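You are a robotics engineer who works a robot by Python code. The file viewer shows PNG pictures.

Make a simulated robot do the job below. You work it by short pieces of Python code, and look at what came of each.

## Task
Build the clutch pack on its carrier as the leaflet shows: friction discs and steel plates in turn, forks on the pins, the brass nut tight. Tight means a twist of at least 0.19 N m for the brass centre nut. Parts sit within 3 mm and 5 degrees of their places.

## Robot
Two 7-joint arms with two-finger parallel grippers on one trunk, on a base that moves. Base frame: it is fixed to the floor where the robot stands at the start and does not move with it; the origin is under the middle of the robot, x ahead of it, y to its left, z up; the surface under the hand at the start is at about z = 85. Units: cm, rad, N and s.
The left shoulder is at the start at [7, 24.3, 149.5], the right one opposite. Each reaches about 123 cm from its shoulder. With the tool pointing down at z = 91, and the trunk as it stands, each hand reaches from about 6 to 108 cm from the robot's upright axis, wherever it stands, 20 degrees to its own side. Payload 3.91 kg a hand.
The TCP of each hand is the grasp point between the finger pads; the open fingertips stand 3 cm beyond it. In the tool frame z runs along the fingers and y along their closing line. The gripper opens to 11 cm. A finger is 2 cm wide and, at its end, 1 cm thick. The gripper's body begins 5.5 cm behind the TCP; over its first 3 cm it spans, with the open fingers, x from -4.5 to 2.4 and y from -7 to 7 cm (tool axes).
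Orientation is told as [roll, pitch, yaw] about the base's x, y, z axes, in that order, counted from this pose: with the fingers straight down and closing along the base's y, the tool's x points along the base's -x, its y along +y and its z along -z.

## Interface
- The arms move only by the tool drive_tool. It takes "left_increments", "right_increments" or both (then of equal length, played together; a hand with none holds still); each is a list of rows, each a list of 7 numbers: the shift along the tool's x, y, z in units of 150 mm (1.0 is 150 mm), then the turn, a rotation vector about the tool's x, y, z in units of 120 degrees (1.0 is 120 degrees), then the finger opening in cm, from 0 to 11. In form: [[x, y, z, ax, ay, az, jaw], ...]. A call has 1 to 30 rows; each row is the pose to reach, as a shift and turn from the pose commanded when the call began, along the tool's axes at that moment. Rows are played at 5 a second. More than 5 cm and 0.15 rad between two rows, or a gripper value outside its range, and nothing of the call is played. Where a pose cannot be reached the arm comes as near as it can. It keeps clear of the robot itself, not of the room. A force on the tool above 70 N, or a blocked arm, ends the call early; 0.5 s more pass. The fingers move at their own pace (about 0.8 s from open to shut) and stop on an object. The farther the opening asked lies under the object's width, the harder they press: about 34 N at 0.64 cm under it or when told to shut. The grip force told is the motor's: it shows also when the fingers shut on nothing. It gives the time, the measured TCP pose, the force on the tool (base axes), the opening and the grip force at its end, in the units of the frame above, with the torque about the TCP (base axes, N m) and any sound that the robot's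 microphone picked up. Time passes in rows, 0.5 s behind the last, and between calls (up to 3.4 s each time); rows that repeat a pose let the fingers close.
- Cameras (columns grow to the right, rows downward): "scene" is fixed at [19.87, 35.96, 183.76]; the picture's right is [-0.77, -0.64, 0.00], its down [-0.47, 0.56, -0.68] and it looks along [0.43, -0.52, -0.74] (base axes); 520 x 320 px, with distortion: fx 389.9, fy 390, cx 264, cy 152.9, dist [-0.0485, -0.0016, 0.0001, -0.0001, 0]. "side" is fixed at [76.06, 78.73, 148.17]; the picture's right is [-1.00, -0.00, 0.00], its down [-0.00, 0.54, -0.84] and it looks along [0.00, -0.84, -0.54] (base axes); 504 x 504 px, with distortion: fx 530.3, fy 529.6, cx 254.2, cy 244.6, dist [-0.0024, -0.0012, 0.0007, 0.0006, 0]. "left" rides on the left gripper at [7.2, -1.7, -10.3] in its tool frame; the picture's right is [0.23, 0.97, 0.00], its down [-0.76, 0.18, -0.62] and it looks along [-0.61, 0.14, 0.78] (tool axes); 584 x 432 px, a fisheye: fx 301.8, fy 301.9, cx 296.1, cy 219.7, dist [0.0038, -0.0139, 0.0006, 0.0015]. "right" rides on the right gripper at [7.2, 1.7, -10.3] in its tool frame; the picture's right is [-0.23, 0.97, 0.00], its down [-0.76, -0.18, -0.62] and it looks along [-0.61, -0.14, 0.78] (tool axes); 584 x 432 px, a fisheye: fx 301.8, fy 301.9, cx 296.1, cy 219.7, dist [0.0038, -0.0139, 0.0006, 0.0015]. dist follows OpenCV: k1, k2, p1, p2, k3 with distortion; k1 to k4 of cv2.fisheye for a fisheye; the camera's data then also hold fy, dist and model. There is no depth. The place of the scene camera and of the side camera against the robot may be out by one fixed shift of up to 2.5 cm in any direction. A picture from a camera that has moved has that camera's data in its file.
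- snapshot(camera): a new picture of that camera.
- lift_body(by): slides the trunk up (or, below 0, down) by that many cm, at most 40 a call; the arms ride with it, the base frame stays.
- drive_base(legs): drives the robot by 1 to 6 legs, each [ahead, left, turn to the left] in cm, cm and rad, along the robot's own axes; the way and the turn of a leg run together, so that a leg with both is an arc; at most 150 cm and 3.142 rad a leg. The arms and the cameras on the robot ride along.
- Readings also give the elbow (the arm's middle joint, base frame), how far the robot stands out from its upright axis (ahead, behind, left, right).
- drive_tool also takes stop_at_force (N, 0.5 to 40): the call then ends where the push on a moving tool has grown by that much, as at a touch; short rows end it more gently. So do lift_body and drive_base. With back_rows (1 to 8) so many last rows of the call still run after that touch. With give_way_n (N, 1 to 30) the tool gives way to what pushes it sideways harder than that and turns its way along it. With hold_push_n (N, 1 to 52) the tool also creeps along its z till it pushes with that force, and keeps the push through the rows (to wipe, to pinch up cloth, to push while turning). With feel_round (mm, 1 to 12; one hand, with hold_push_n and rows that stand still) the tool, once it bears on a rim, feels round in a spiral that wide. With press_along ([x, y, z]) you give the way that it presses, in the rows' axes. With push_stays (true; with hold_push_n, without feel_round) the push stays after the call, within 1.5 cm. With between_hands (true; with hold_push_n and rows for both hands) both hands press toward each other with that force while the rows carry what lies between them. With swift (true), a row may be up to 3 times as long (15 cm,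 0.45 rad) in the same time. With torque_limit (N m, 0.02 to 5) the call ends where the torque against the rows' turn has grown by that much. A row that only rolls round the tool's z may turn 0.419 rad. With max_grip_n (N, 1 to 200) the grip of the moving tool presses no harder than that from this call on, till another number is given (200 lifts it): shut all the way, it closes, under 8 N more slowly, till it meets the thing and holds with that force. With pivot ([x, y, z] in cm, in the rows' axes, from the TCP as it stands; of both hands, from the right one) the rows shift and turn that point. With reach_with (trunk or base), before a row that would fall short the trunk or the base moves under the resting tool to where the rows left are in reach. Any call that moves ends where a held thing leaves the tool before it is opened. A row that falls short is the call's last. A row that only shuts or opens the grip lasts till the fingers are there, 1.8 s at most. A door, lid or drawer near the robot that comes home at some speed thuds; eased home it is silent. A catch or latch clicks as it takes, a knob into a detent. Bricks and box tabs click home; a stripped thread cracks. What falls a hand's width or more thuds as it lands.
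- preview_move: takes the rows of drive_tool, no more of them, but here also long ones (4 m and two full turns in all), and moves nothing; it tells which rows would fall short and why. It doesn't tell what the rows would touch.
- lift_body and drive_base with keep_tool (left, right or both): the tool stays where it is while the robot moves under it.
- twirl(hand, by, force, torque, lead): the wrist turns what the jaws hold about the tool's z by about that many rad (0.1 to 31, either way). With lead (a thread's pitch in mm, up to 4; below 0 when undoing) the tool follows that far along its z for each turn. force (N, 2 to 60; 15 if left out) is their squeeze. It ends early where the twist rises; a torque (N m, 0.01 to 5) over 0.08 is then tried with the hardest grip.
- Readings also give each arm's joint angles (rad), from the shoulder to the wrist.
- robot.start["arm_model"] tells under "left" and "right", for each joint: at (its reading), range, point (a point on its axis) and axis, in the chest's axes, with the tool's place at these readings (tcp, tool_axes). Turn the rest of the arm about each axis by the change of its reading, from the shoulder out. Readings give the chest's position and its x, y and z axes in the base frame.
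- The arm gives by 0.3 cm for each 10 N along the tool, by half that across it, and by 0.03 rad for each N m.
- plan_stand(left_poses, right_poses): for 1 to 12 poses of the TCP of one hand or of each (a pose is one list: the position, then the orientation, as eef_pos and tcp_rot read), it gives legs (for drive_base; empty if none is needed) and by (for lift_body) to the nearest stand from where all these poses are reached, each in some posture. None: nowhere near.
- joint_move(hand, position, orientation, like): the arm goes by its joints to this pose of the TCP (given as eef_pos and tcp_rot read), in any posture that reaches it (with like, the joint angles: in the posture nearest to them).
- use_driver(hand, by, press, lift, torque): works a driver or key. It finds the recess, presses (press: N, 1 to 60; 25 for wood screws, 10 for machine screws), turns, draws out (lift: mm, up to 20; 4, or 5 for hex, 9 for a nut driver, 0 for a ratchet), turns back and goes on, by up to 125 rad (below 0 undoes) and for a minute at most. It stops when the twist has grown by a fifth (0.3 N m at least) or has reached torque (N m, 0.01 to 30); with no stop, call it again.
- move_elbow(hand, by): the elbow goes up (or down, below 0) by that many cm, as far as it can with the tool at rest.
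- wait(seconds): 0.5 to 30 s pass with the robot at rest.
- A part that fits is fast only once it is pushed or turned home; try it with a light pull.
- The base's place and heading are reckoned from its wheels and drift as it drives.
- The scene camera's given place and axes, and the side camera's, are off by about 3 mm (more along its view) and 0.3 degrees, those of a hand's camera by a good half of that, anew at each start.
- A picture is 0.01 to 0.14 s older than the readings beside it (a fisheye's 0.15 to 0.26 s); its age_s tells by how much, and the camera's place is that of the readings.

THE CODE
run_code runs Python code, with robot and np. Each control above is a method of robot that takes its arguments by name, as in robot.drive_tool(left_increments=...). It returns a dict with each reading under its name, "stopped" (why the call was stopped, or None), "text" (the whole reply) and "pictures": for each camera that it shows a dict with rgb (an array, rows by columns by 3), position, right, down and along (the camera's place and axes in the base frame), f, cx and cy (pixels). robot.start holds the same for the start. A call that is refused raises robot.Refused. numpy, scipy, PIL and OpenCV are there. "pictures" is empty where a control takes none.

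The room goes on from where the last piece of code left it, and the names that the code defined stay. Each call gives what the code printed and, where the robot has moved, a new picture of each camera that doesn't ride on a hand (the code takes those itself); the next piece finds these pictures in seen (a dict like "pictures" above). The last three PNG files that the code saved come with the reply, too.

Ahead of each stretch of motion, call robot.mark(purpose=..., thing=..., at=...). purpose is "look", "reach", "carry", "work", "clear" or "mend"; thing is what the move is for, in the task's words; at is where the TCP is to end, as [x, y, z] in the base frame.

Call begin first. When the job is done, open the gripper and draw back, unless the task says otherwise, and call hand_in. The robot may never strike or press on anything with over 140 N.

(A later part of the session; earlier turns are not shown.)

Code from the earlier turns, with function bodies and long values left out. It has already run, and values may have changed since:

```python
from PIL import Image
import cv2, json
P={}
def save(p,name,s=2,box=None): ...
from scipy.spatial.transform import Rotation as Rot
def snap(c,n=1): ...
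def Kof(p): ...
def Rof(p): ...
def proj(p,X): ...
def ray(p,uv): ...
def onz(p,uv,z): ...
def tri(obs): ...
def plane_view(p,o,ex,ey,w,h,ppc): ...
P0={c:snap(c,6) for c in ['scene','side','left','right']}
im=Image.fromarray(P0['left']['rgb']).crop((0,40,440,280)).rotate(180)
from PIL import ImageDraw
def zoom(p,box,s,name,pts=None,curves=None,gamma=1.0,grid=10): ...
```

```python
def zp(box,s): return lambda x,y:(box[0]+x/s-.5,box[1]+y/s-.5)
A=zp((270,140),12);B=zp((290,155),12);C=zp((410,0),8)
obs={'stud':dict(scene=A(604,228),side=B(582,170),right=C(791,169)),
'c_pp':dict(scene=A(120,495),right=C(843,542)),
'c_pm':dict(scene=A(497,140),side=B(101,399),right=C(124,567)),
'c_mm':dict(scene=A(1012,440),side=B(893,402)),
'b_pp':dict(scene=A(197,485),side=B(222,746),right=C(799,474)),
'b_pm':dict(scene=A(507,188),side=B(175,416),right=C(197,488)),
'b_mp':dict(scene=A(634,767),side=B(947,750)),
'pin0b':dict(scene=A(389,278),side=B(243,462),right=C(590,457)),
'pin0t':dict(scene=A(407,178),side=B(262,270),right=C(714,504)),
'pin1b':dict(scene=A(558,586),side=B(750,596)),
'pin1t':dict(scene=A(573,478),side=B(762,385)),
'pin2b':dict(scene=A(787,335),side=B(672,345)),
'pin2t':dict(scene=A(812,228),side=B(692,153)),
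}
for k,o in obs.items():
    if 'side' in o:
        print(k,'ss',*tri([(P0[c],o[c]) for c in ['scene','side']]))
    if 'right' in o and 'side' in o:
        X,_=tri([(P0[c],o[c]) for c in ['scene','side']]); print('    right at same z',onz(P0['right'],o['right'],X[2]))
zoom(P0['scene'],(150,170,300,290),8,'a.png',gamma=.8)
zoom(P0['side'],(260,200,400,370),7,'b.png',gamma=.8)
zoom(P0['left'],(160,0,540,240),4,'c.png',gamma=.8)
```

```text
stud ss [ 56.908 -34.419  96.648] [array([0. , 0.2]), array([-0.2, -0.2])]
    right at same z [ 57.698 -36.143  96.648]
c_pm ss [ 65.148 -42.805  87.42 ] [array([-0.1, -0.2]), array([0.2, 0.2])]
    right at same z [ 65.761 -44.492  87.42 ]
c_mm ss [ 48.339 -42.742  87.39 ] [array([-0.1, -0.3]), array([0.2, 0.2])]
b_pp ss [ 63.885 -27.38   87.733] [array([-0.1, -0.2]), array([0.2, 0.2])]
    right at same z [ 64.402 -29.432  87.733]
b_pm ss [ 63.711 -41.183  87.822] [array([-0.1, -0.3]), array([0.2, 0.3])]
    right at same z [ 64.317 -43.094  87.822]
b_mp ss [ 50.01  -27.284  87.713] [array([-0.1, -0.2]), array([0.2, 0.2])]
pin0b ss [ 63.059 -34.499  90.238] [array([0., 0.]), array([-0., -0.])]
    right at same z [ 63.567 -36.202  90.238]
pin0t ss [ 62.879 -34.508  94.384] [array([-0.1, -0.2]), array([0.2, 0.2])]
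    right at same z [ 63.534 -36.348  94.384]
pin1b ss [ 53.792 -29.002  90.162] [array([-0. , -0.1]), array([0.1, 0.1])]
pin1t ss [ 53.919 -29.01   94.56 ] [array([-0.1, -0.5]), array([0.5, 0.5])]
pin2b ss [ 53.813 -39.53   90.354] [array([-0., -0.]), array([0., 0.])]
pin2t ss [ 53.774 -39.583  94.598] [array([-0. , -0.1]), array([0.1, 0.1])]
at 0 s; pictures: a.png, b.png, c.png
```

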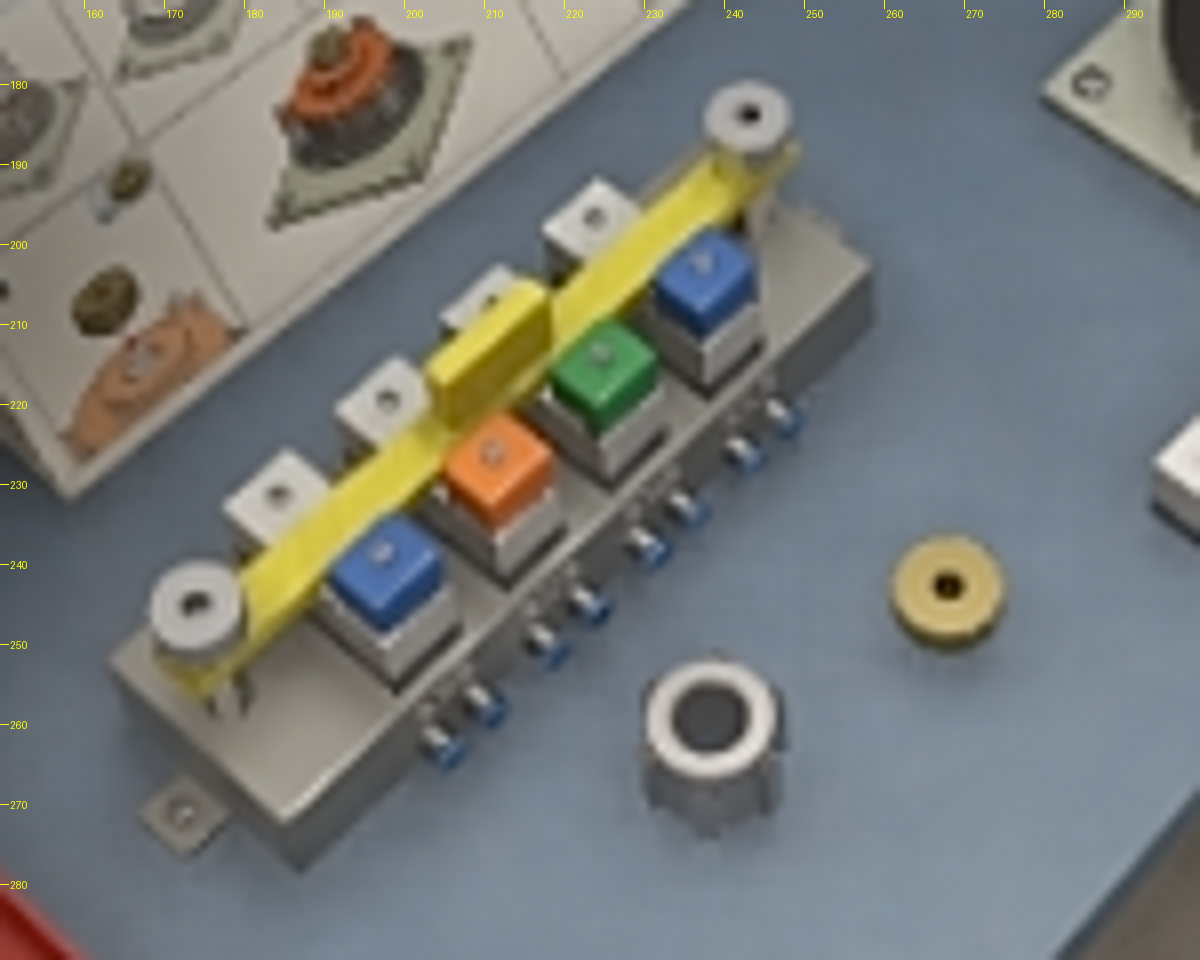

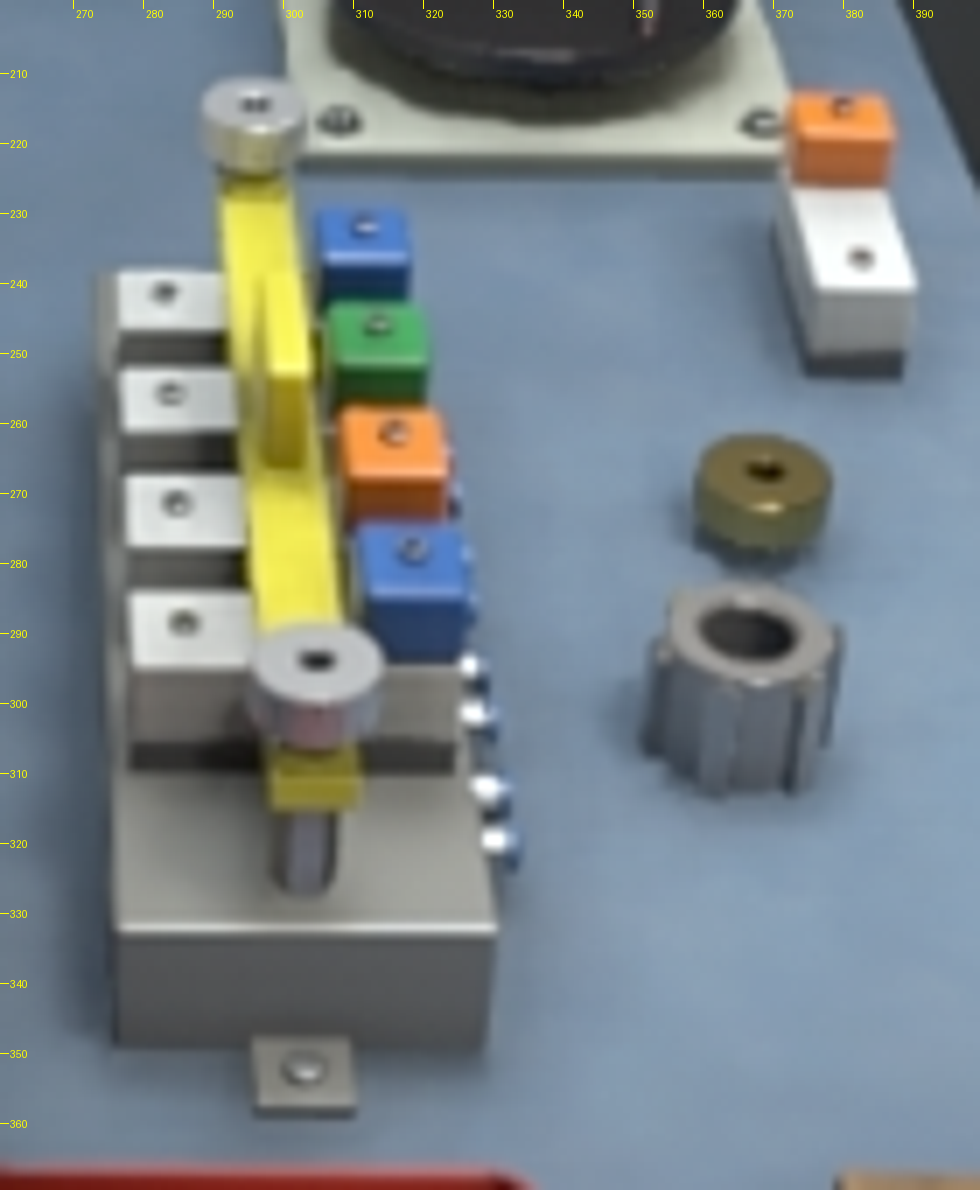

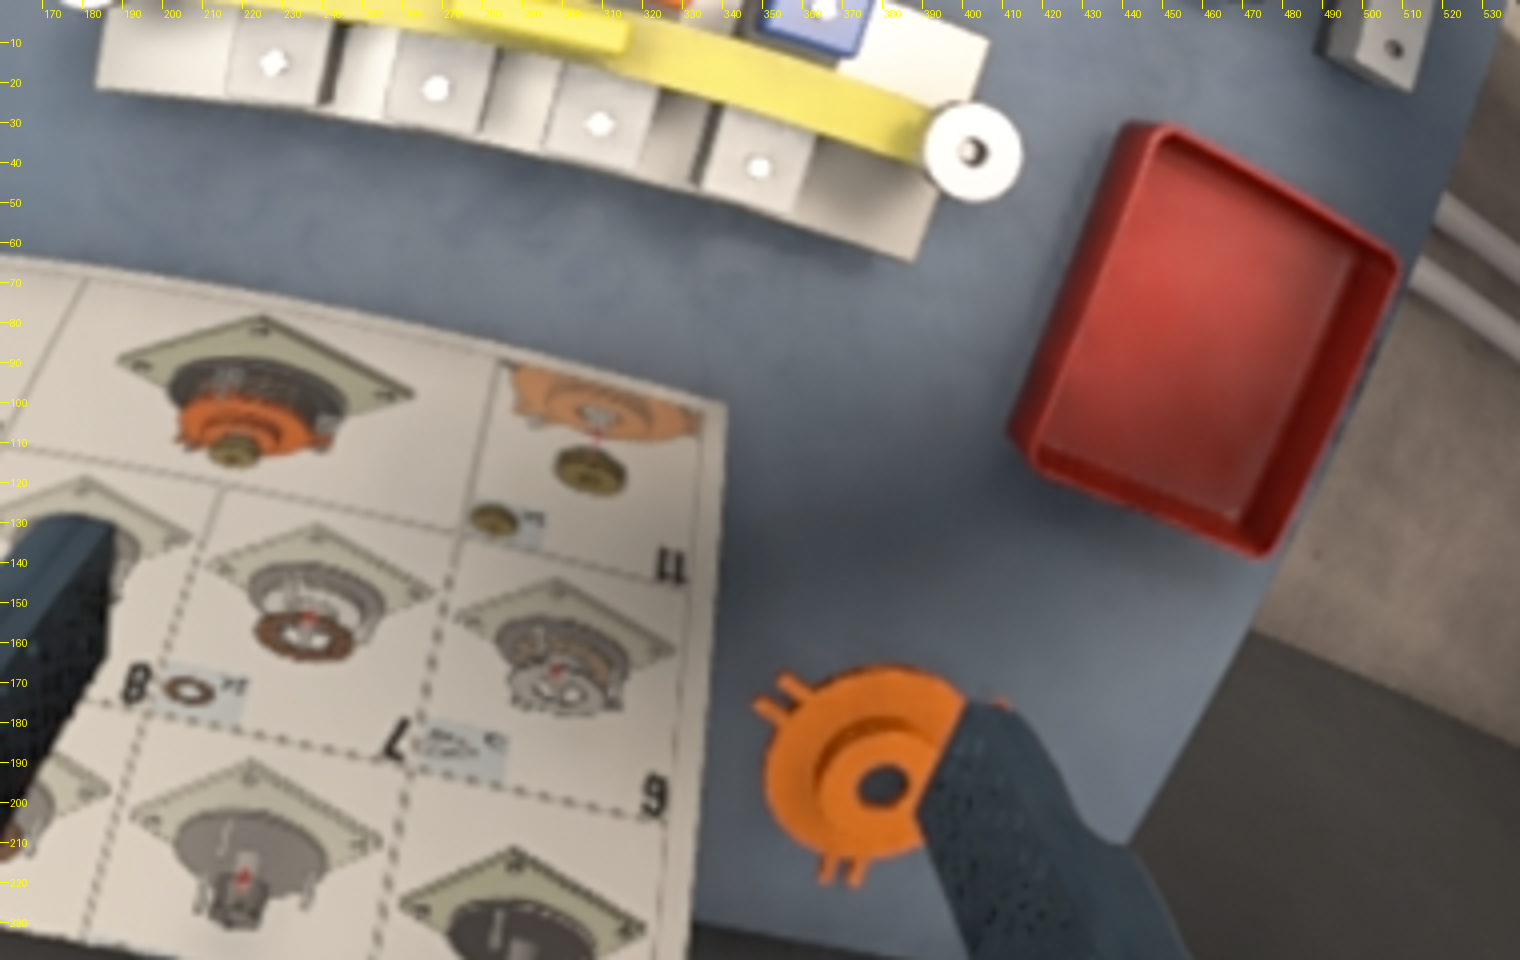

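```python
from scipy.optimize import least_squares
A2=zp((150,170),8);B2=zp((260,200),7);L2=zp((160,0),4)
obs.update({'s1':dict(scene=A2(595,217),side=B2(165,292),left=L2(274,63)),
's2':dict(side=B2(171,393),left=L2(436,88)),
's3':dict(scene=A2(388,399),side=B2(177,502),left=L2(600,124)),
's4':dict(scene=A2(279,495),side=B2(184,622),left=L2(759,167)),
'k2':dict(scene=A2(196,603),side=B2(317,660),left=L2(974,152)),
'k1':dict(scene=A2(749,114),side=B2(255,104)),
'cv_pp':dict(scene=A2(109,658),side=B2(116,929),left=L2(912,262)),
'cv_mp':dict(scene=A2(285,823),side=B2(498,928),left=L2(990,41)),
'cv_pm':dict(side=B2(96,272),left=L2(96,87),right=C(1265,886)),
'cv_mm':dict(scene=A2(873,264),right=C(1300,516)),
'tab':dict(scene=A2(182,812),side=B2(304,1069)),
'nut':dict(scene=A2(948,585),side=B2(765,471)),
'hub':dict(scene=A2(711,717),side=B2(749,633)),
})
def adj(p,dt,dr):
    q=dict(p); q['position']=np.array(p['position'])+dt; R=Rot.from_rotvec(dr).as_matrix()
    for k in ['right','down','along']: q[k]=R@np.array(p[k])
    return q
keys=list(obs); X0=np.array([tri([(P0[c],uv) for c,uv in obs[k].items()])[0] for k in keys])
cams=['scene','side','left','right']
def mk(x):
    return {c:adj(P0[c],x[3+6*i:6+6*i]+(x[:3] if i<2 else 0),x[6+6*i:9+6*i]) for i,c in enumerate(cams)}
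def res(x):
    Q=mk(x); X=x[27:].reshape(-1,3); r=[]
    for k,Xk in zip(keys,X):
        for c,uv in obs[k].items(): r+=list((proj(Q[c],Xk)-uv)/.35)
    r+=list(x[:3]/1.5)
    for i in range(4):
        f=1 if i<2 else .55
        r+=list(x[3+6*i:6+6*i]/(.25*f))+list(x[6+6*i:9+6*i]/(.004*f))
    return np.array(r)
s=least_squares(res,np.r_[np.zeros(27),X0.ravel()])
print(s.cost,s.x[:3],s.x[3:27].reshape(4,6))
for k,X in zip(keys,s.x[27:].reshape(-1,3)): print(k,X)
xcal=s.x[:27].copy(); Q0=mk(xcal)
def fix(p,c):
    i=cams.index(c); return adj(p,xcal[3+6*i:6+6*i]+xcal[:3],xcal[6+6*i:9+6*i])
zoom(P0['scene'],(280,70,365,150),12,'a.png',gamma=.6)
zoom(P0['side'],(240,100,310,195),12,'b.png',gamma=.6)
zoom(P0['right'],(240,75,445,200),8,'c.png',gamma=.6)
```

```text
12.342468448168534 [ 1.282 -0.906 -1.063] [[-0.001 -0.095 -0.12  -0.003  0.002 -0.   ]
 [ 0.037  0.07   0.091 -0.001  0.001 -0.001]
 [-0.159  0.055  0.023  0.001  0.002 -0.   ]
 [ 0.148 -0.048 -0.014 -0.    -0.002 -0.002]]
stud [ 57.997 -35.498  95.699]
c_pp [ 66.417 -27.25   86.364]
c_pm [ 66.267 -44.139  86.335]
c_mm [ 49.399 -43.993  86.371]
b_pp [ 64.947 -28.669  86.623]
b_pm [ 64.819 -42.65   86.643]
b_mp [ 51.077 -28.538  86.648]
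pin0b [ 64.073 -35.65   89.23 ]
pin0t [ 64.002 -35.71   93.375]
pin1b [ 54.861 -30.247  89.099]
pin1t [ 55.015 -30.25   93.533]
pin2b [ 54.876 -40.769  89.319]
pin2t [ 54.847 -40.803  93.586]
s1 [71.899 -8.425 92.726]
s2 [71.932 -3.453 92.693]
s3 [72.006  1.556 92.732]
s4 [72.052  6.525 92.727]
k2 [69.432 11.825 95.72 ]
k1 [ 69.172 -13.725  95.68 ]
cv_pp [73.808 13.298 89.004]
cv_mp [65.067 13.44  89.133]
cv_pm [ 73.469 -15.233  89.108]
cv_mm [ 64.693 -15.178  89.136]
tab [69.435 14.658 85.886]
nut [54.883 -7.564 87.335]
hub [57.182  1.871 88.857]
at 0 s; pictures: a.png, b.png, c.png
```

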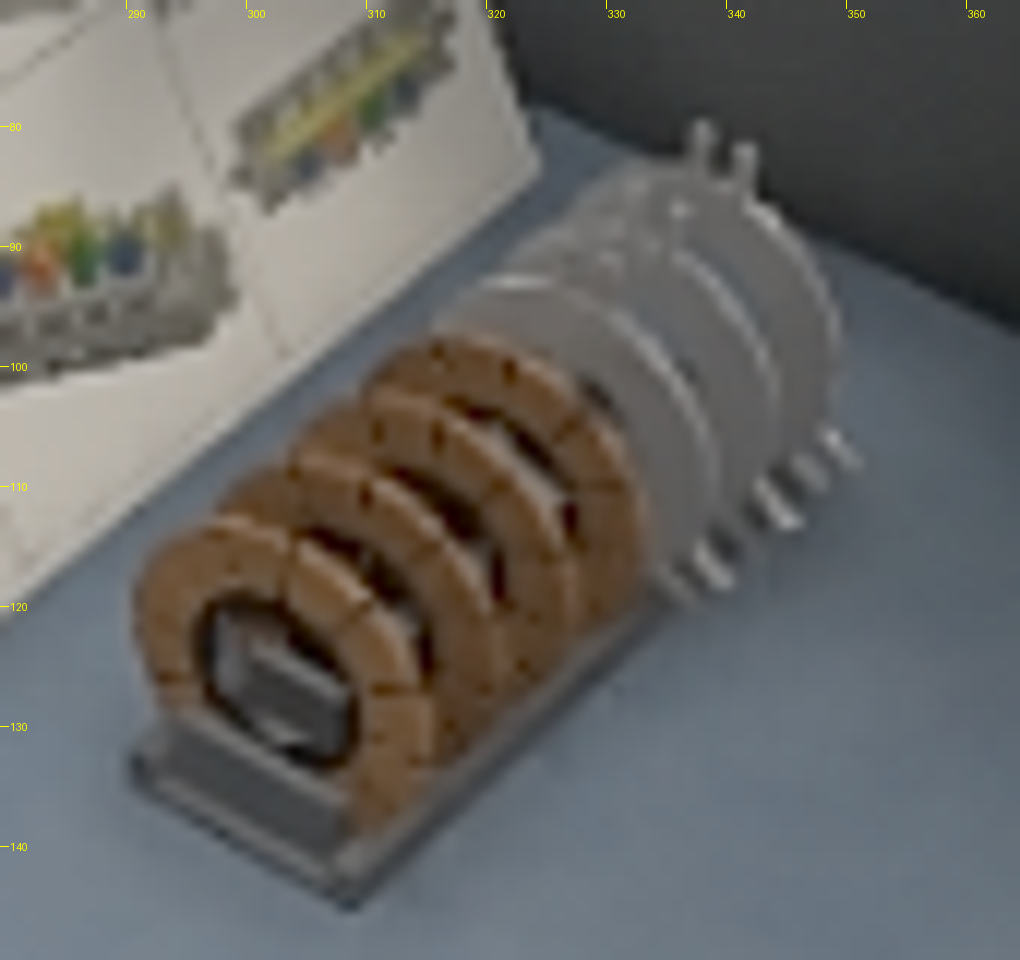

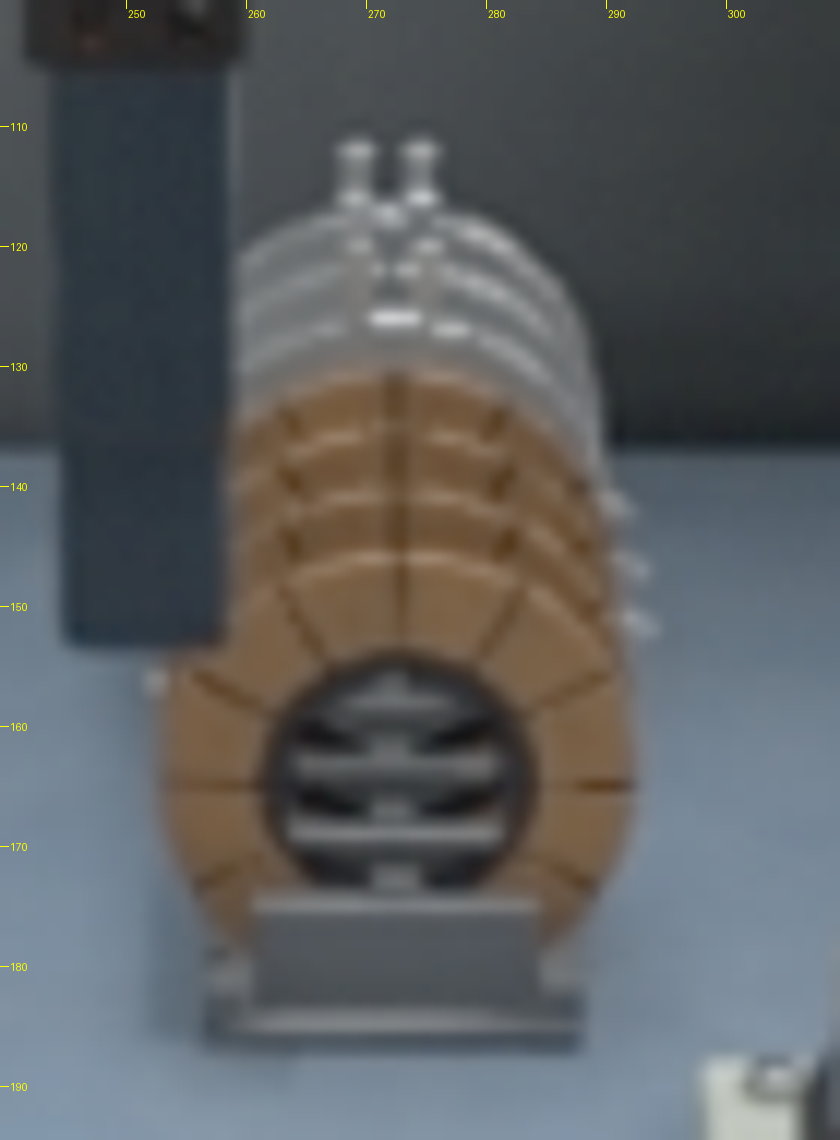

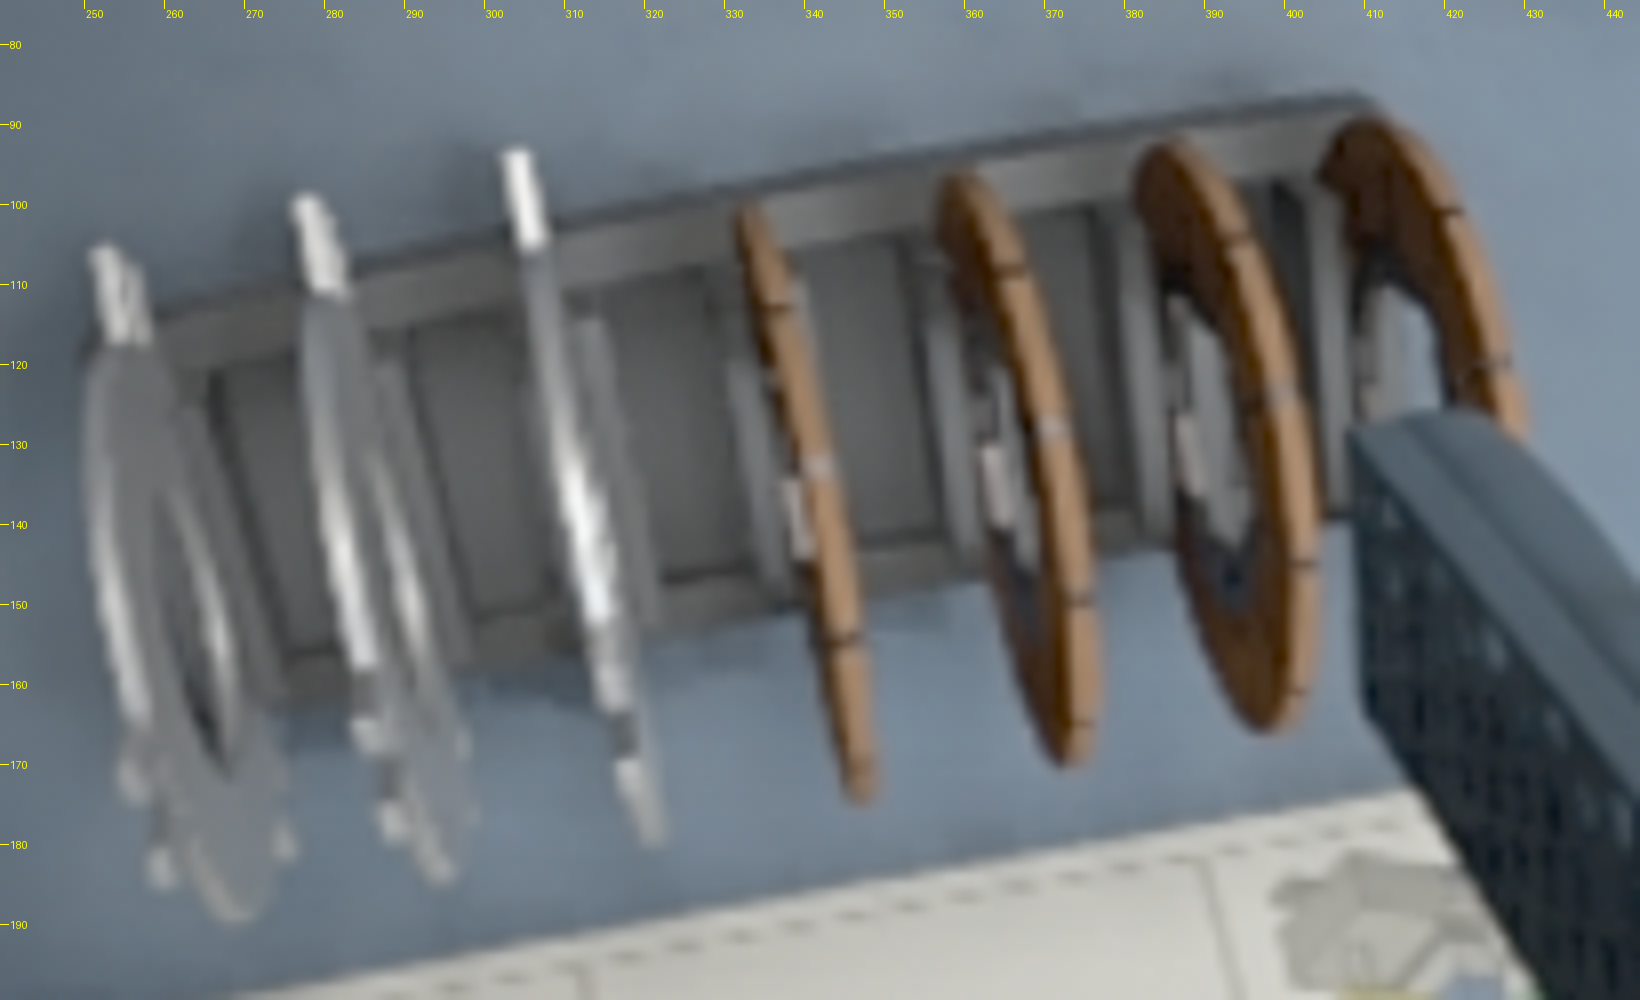

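```python
A3=zp((280,70),12);B3=zp((240,100),12);C3=zp((240,75),8)
def T(**o): 
    X,r=tri([(Q0[c],uv) for c,uv in o.items()]); return X,r
print('F1 top',T(scene=A3(297,543),side=B3(402,557)))
print('F1 -x',T(scene=A3(428,692),side=B3(636,786)))
print('F2 top',T(scene=A3(370,475),side=B3(399,496),right=C3(1277,395)))
print('F3 top',T(scene=A3(443,413),side=B3(398,432),right=C3(1052,428)))
print('F4 top',T(scene=A3(513,352),side=B3(395,372),right=C3(817,466)))
print('S3 prong -x',T(scene=A3(745,150),side=B3(421,150),right=C3(131,785)))
print('S3 prong +x',T(scene=A3(703,127),side=B3(356,150),right=C3(160,868)))
print('rack corner',T(scene=A3(350,912),side=B3(583,1052)))
print('rack corner',T(scene=A3(130,778),side=B3(203,1052)))
def ony(p,uv,y):
    d=ray(p,uv); o=np.array(p['position']); return np.squeeze(o+d*((y-o[1])/d[:,1])[:,None])
y1=T(scene=A3(297,543),side=B3(402,557))[0][1]
for q in [(156,786),(636,786),(262,786),(538,786),(290,786),(505,786),(400,650),(400,878),(255,903),(540,903)]:
    print(q,ony(Q0['side'],B3(*q),y1))
# top views
def topv(p,c,z,w,ppc): return plane_view(p,[c[0]+w/2,c[1]+w/2,z],[0,-1,0],[-1,0,0],w,w,ppc)
Image.fromarray(np.hstack([plane_view(Q0[c],[115,45,85.5],[0,-1,0],[-1,0,0],140,80,9) for c in ['scene']])).save('a.png')
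Image.fromarray(np.hstack([plane_view(Q0[c],[115,45,85.5],[0,-1,0],[-1,0,0],140,80,9) for c in ['side']])).save('b.png')
zoom(P0['side'],(340,250,395,325),16,'c.png',gamma=.8)
```

```text
F1 top (array([ 72.756, -48.008,  96.2  ]), [array([0.1, 0.2]), array([-0.2, -0.2])])
F1 -x (array([ 68.198, -49.066,  91.301]), [array([0.8, 2.9]), array([-2.5, -3. ])])
F2 top (array([ 71.965, -51.538,  95.909]), [array([2. , 2.2]), array([2.7, 0.7]), array([ 1.9, 13.7])])
F3 top (array([ 71.9  , -55.079,  95.958]), [array([2., 2.]), array([2.6, 0.8]), array([ 2.2, 13.9])])
F4 top (array([ 71.873, -58.659,  95.966]), [array([2.1, 2. ]), array([2.5, 0.9]), array([ 2.6, 14.1])])
S3 prong -x (array([ 71.843, -69.388,  97.811]), [array([0.2, 0.1]), array([-0.6, -0.3]), array([ 0.3, -0.9])])
S3 prong +x (array([ 73.36 , -69.419,  97.828]), [array([0.2, 0.3]), array([-0.5, -0.4]), array([ 0.2, -0.5])])
rack corner (array([ 68.675, -46.407,  85.461]), [array([0.1, 0.2]), array([-0.2, -0.2])])
rack corner (array([ 76.929, -46.845,  85.253]), [array([0.1, 0.3]), array([-0.3, -0.3])])
(156, 786) [ 77.878 -48.008  90.922]
(636, 786) [ 67.591 -48.008  90.936]
(262, 786) [ 75.606 -48.008  90.925]
(538, 786) [ 69.691 -48.008  90.933]
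(290, 786) [ 75.006 -48.008  90.926]
(505, 786) [ 70.398 -48.008  90.932]
(400, 650) [ 72.711 -48.008  94.054]
(400, 878) [ 72.605 -48.008  88.771]
(255, 903) [ 75.735 -48.008  88.174]
(540, 903) [ 69.56  -48.008  88.183]
at 0 s; pictures: a.png, b.png, c.png
```

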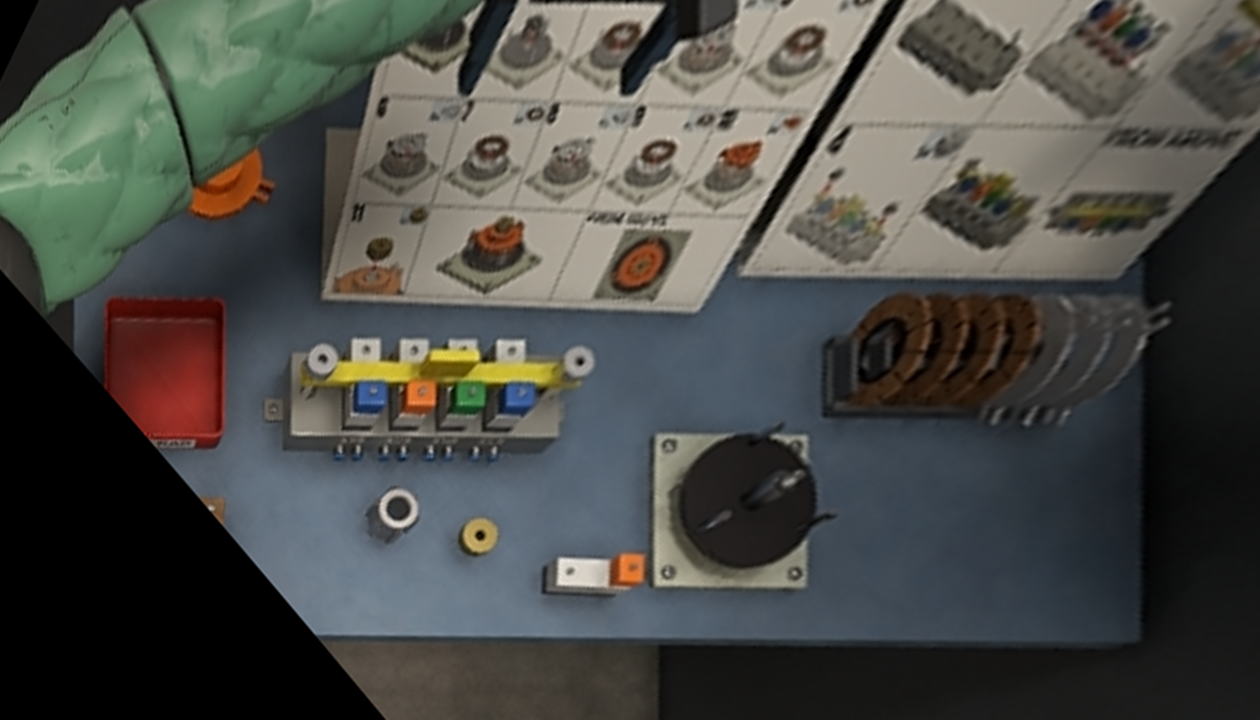

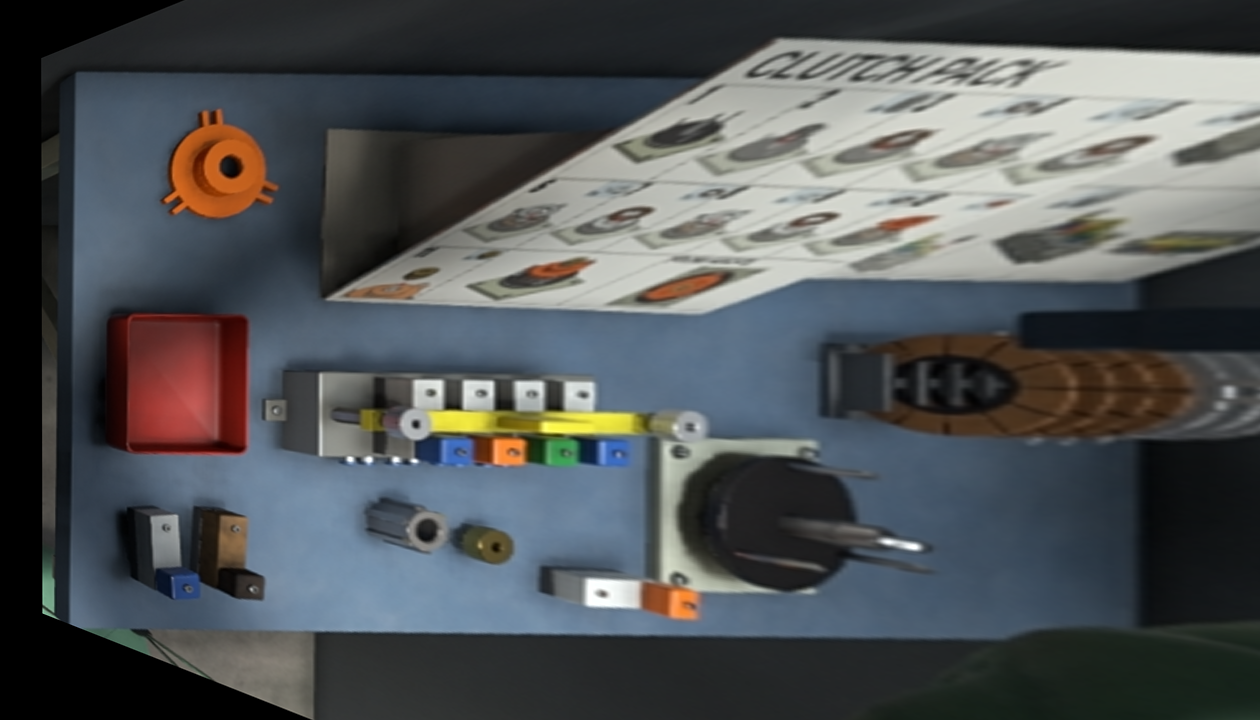

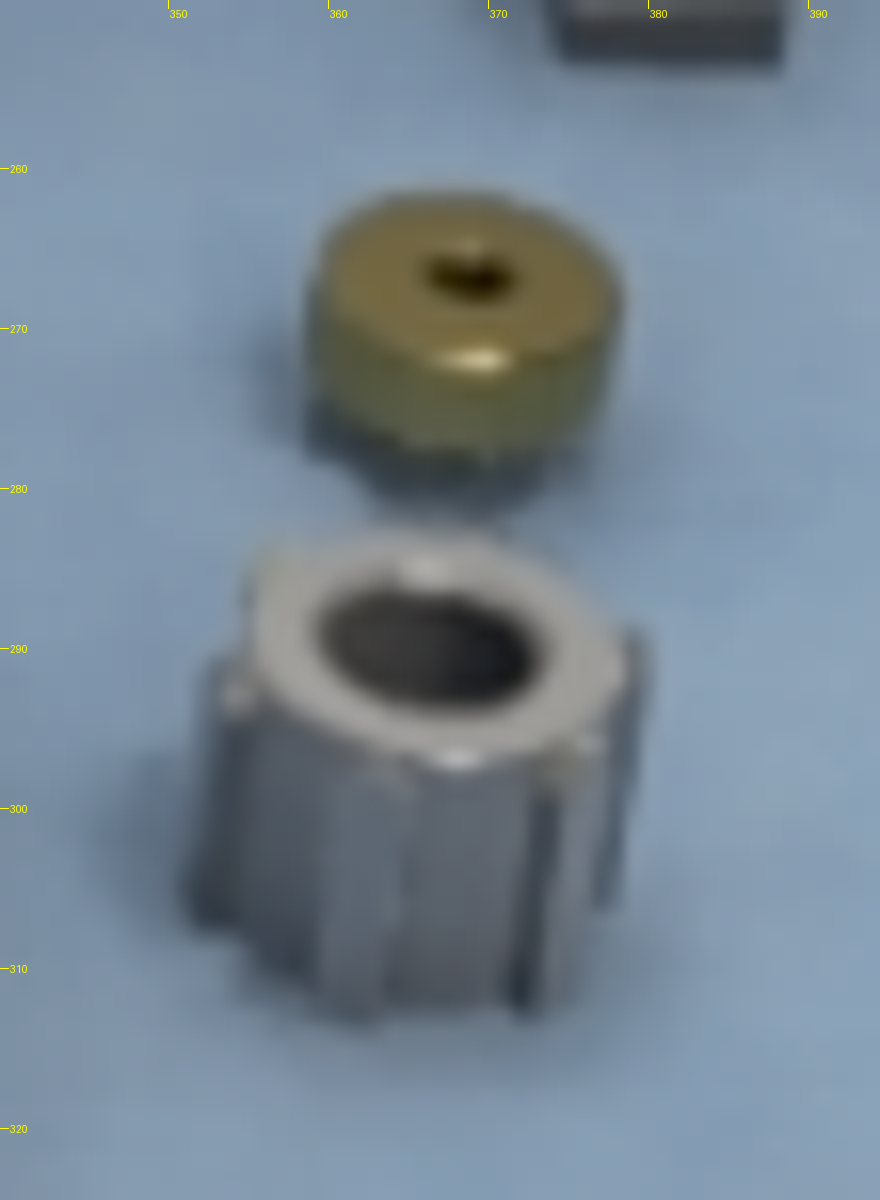

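```python
S3=zp((0,0),3)
print('wall/floor',onz(Q0['scene'],S3(1040,662),0),onz(Q0['scene'],S3(1295,830),0))
print('table corners',onz(Q0['scene'],S3(1261,373),85.3),onz(Q0['scene'],S3(975,236),85.3))
print('valve leaflet top', T(scene=S3(899,39),side=(181,54)), T(scene=S3(664,178),side=(155,100)))
print('valve leaflet bottom',onz(Q0['scene'],S3(768,418),85.3),onz(Q0['scene'],S3(975,252),85.3))
print('clutch leaflet top', T(scene=S3(662,215),side=(171,106)))
print('clutch leaflet bottom',onz(Q0['scene'],S3(475,696),85.3),onz(Q0['scene'],S3(772,460),85.3))
print(ony(Q0['side'],(123,194),8.3), onz(Q0['side'],(121,328),85.3))
zoom(P0['scene'],(335,0,420,80),12,'a.png',gamma=.55)
zoom(P0['side'],(205,0,300,160),7,'b.png',gamma=.55)
zoom(P0['scene'],(110,35,215,170),8,'c.png',gamma=.55)
```

```text
wall/floor [ 61.602 -84.968   0.   ] [ 11.072 -84.035   0.   ]
table corners [ 43.844 -82.121  85.3  ] [ 86.241 -82.394  85.3  ]
valve leaflet top (array([ 98.4  , -78.305, 111.736]), [array([0.1, 0.3]), array([-0.3, -0.4])]) (array([ 99.546, -37.819, 111.305]), [array([0.4, 1. ]), array([-1. , -1.3])])
valve leaflet bottom [ 85.014 -37.239  85.3  ] [ 84.225 -79.38   85.3  ]
clutch leaflet top (array([ 95.248, -33.017, 111.354]), [array([0.2, 0.4]), array([-0.4, -0.6])])
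clutch leaflet bottom [82.072  9.159 85.3  ] [ 80.307 -32.468  85.3  ]
[ 96.693   8.3   111.446] [100.521   8.185  85.3  ]
at 0 s; pictures: a.png, b.png, c.png
```

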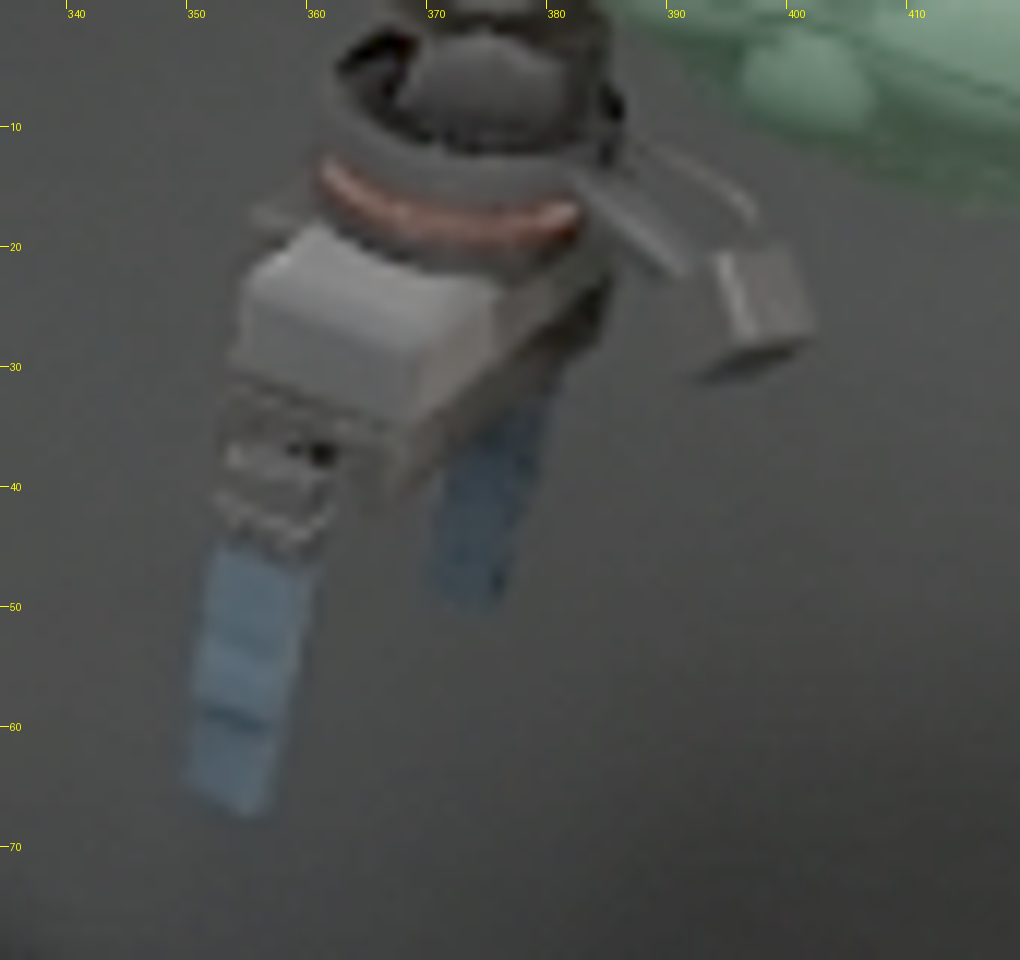

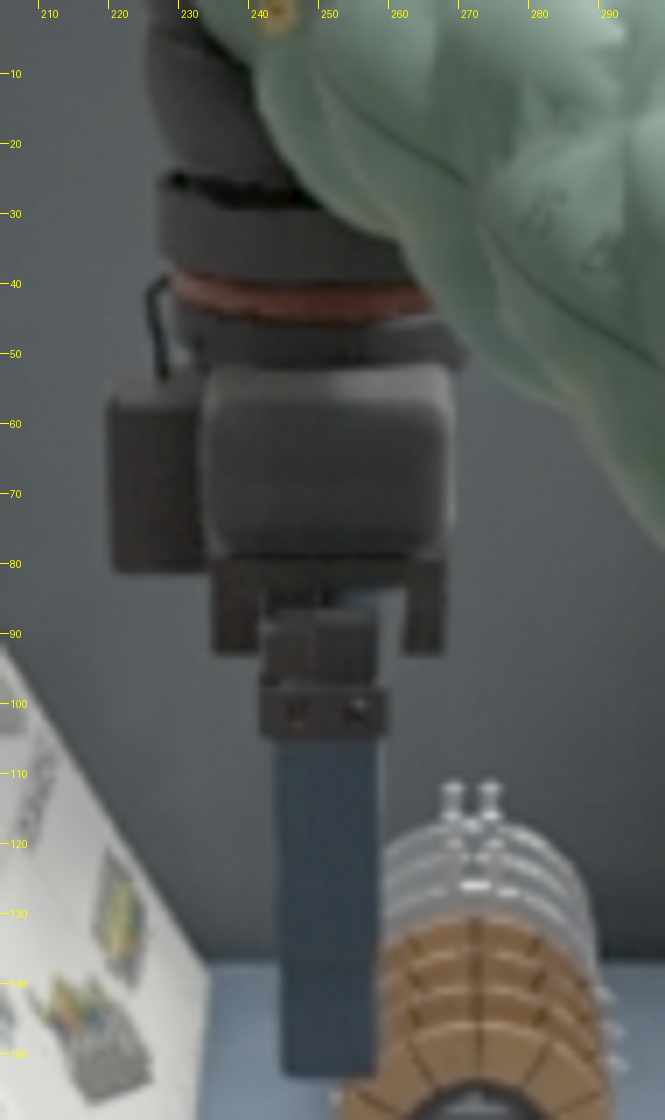

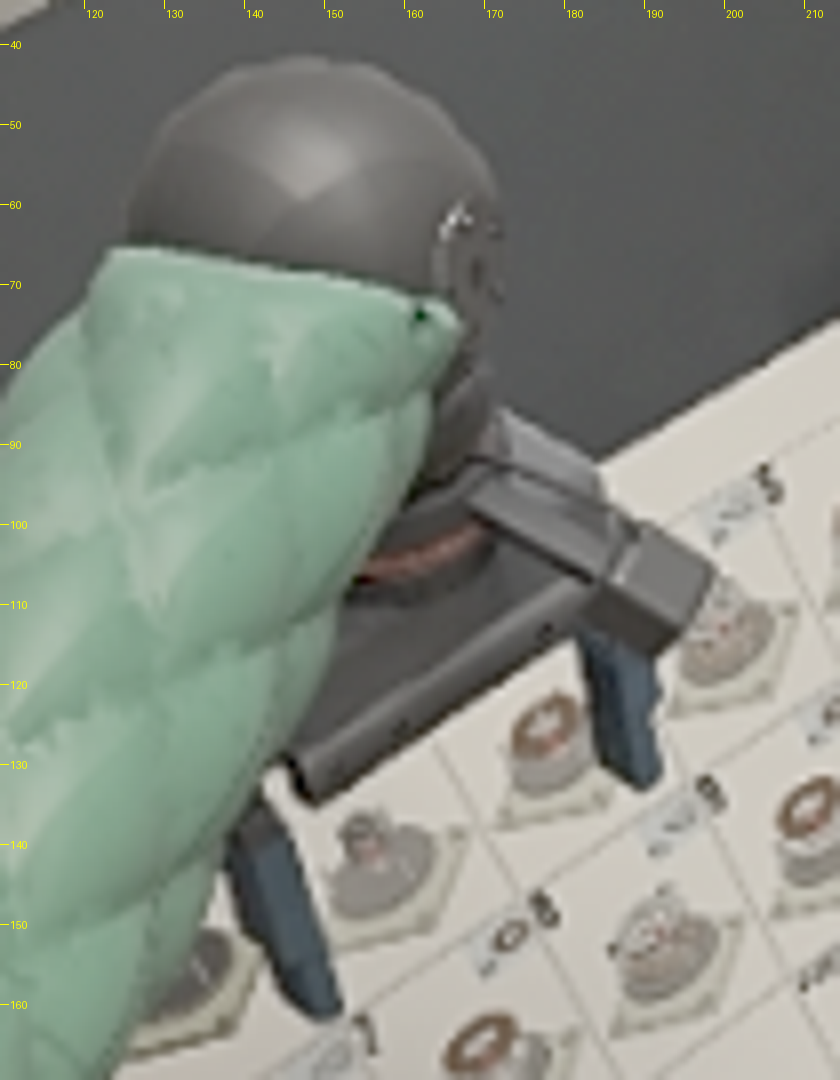

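```python
def onx(p,uv,x):
    d=ray(p,uv); o=np.array(p['position']); return np.squeeze(o+d*((x-o[0])/d[:,0])[:,None])
print(ony(Q0['scene'],S3(875,5),-85),ony(Q0['scene'],S3(873,45),-85))
for x in [108,112,120]: print(onx(Q0['scene'],S3(0,277),x),onx(Q0['scene'],S3(570,0),x))
zoom(P0['scene'],(0,0,520,320),3,'a.png',gamma=.45,grid=20)
zoom(P0['side'],(0,0,504,504),2,'b.png',gamma=.45,grid=20)
zoom(P0['right'],(0,0,584,432),2,'c.png',gamma=.45,grid=20)
```

```text
[107.216 -85.    111.041] [107.184 -85.    105.391]
[108.     21.179 130.215] [108.    -35.194 129.851]
[112.     20.544 127.803] [112.    -38.425 127.423]
[120.     19.275 122.98 ] [120.    -44.887 122.566]
at 0 s; pictures: a.png, b.png, c.png
```

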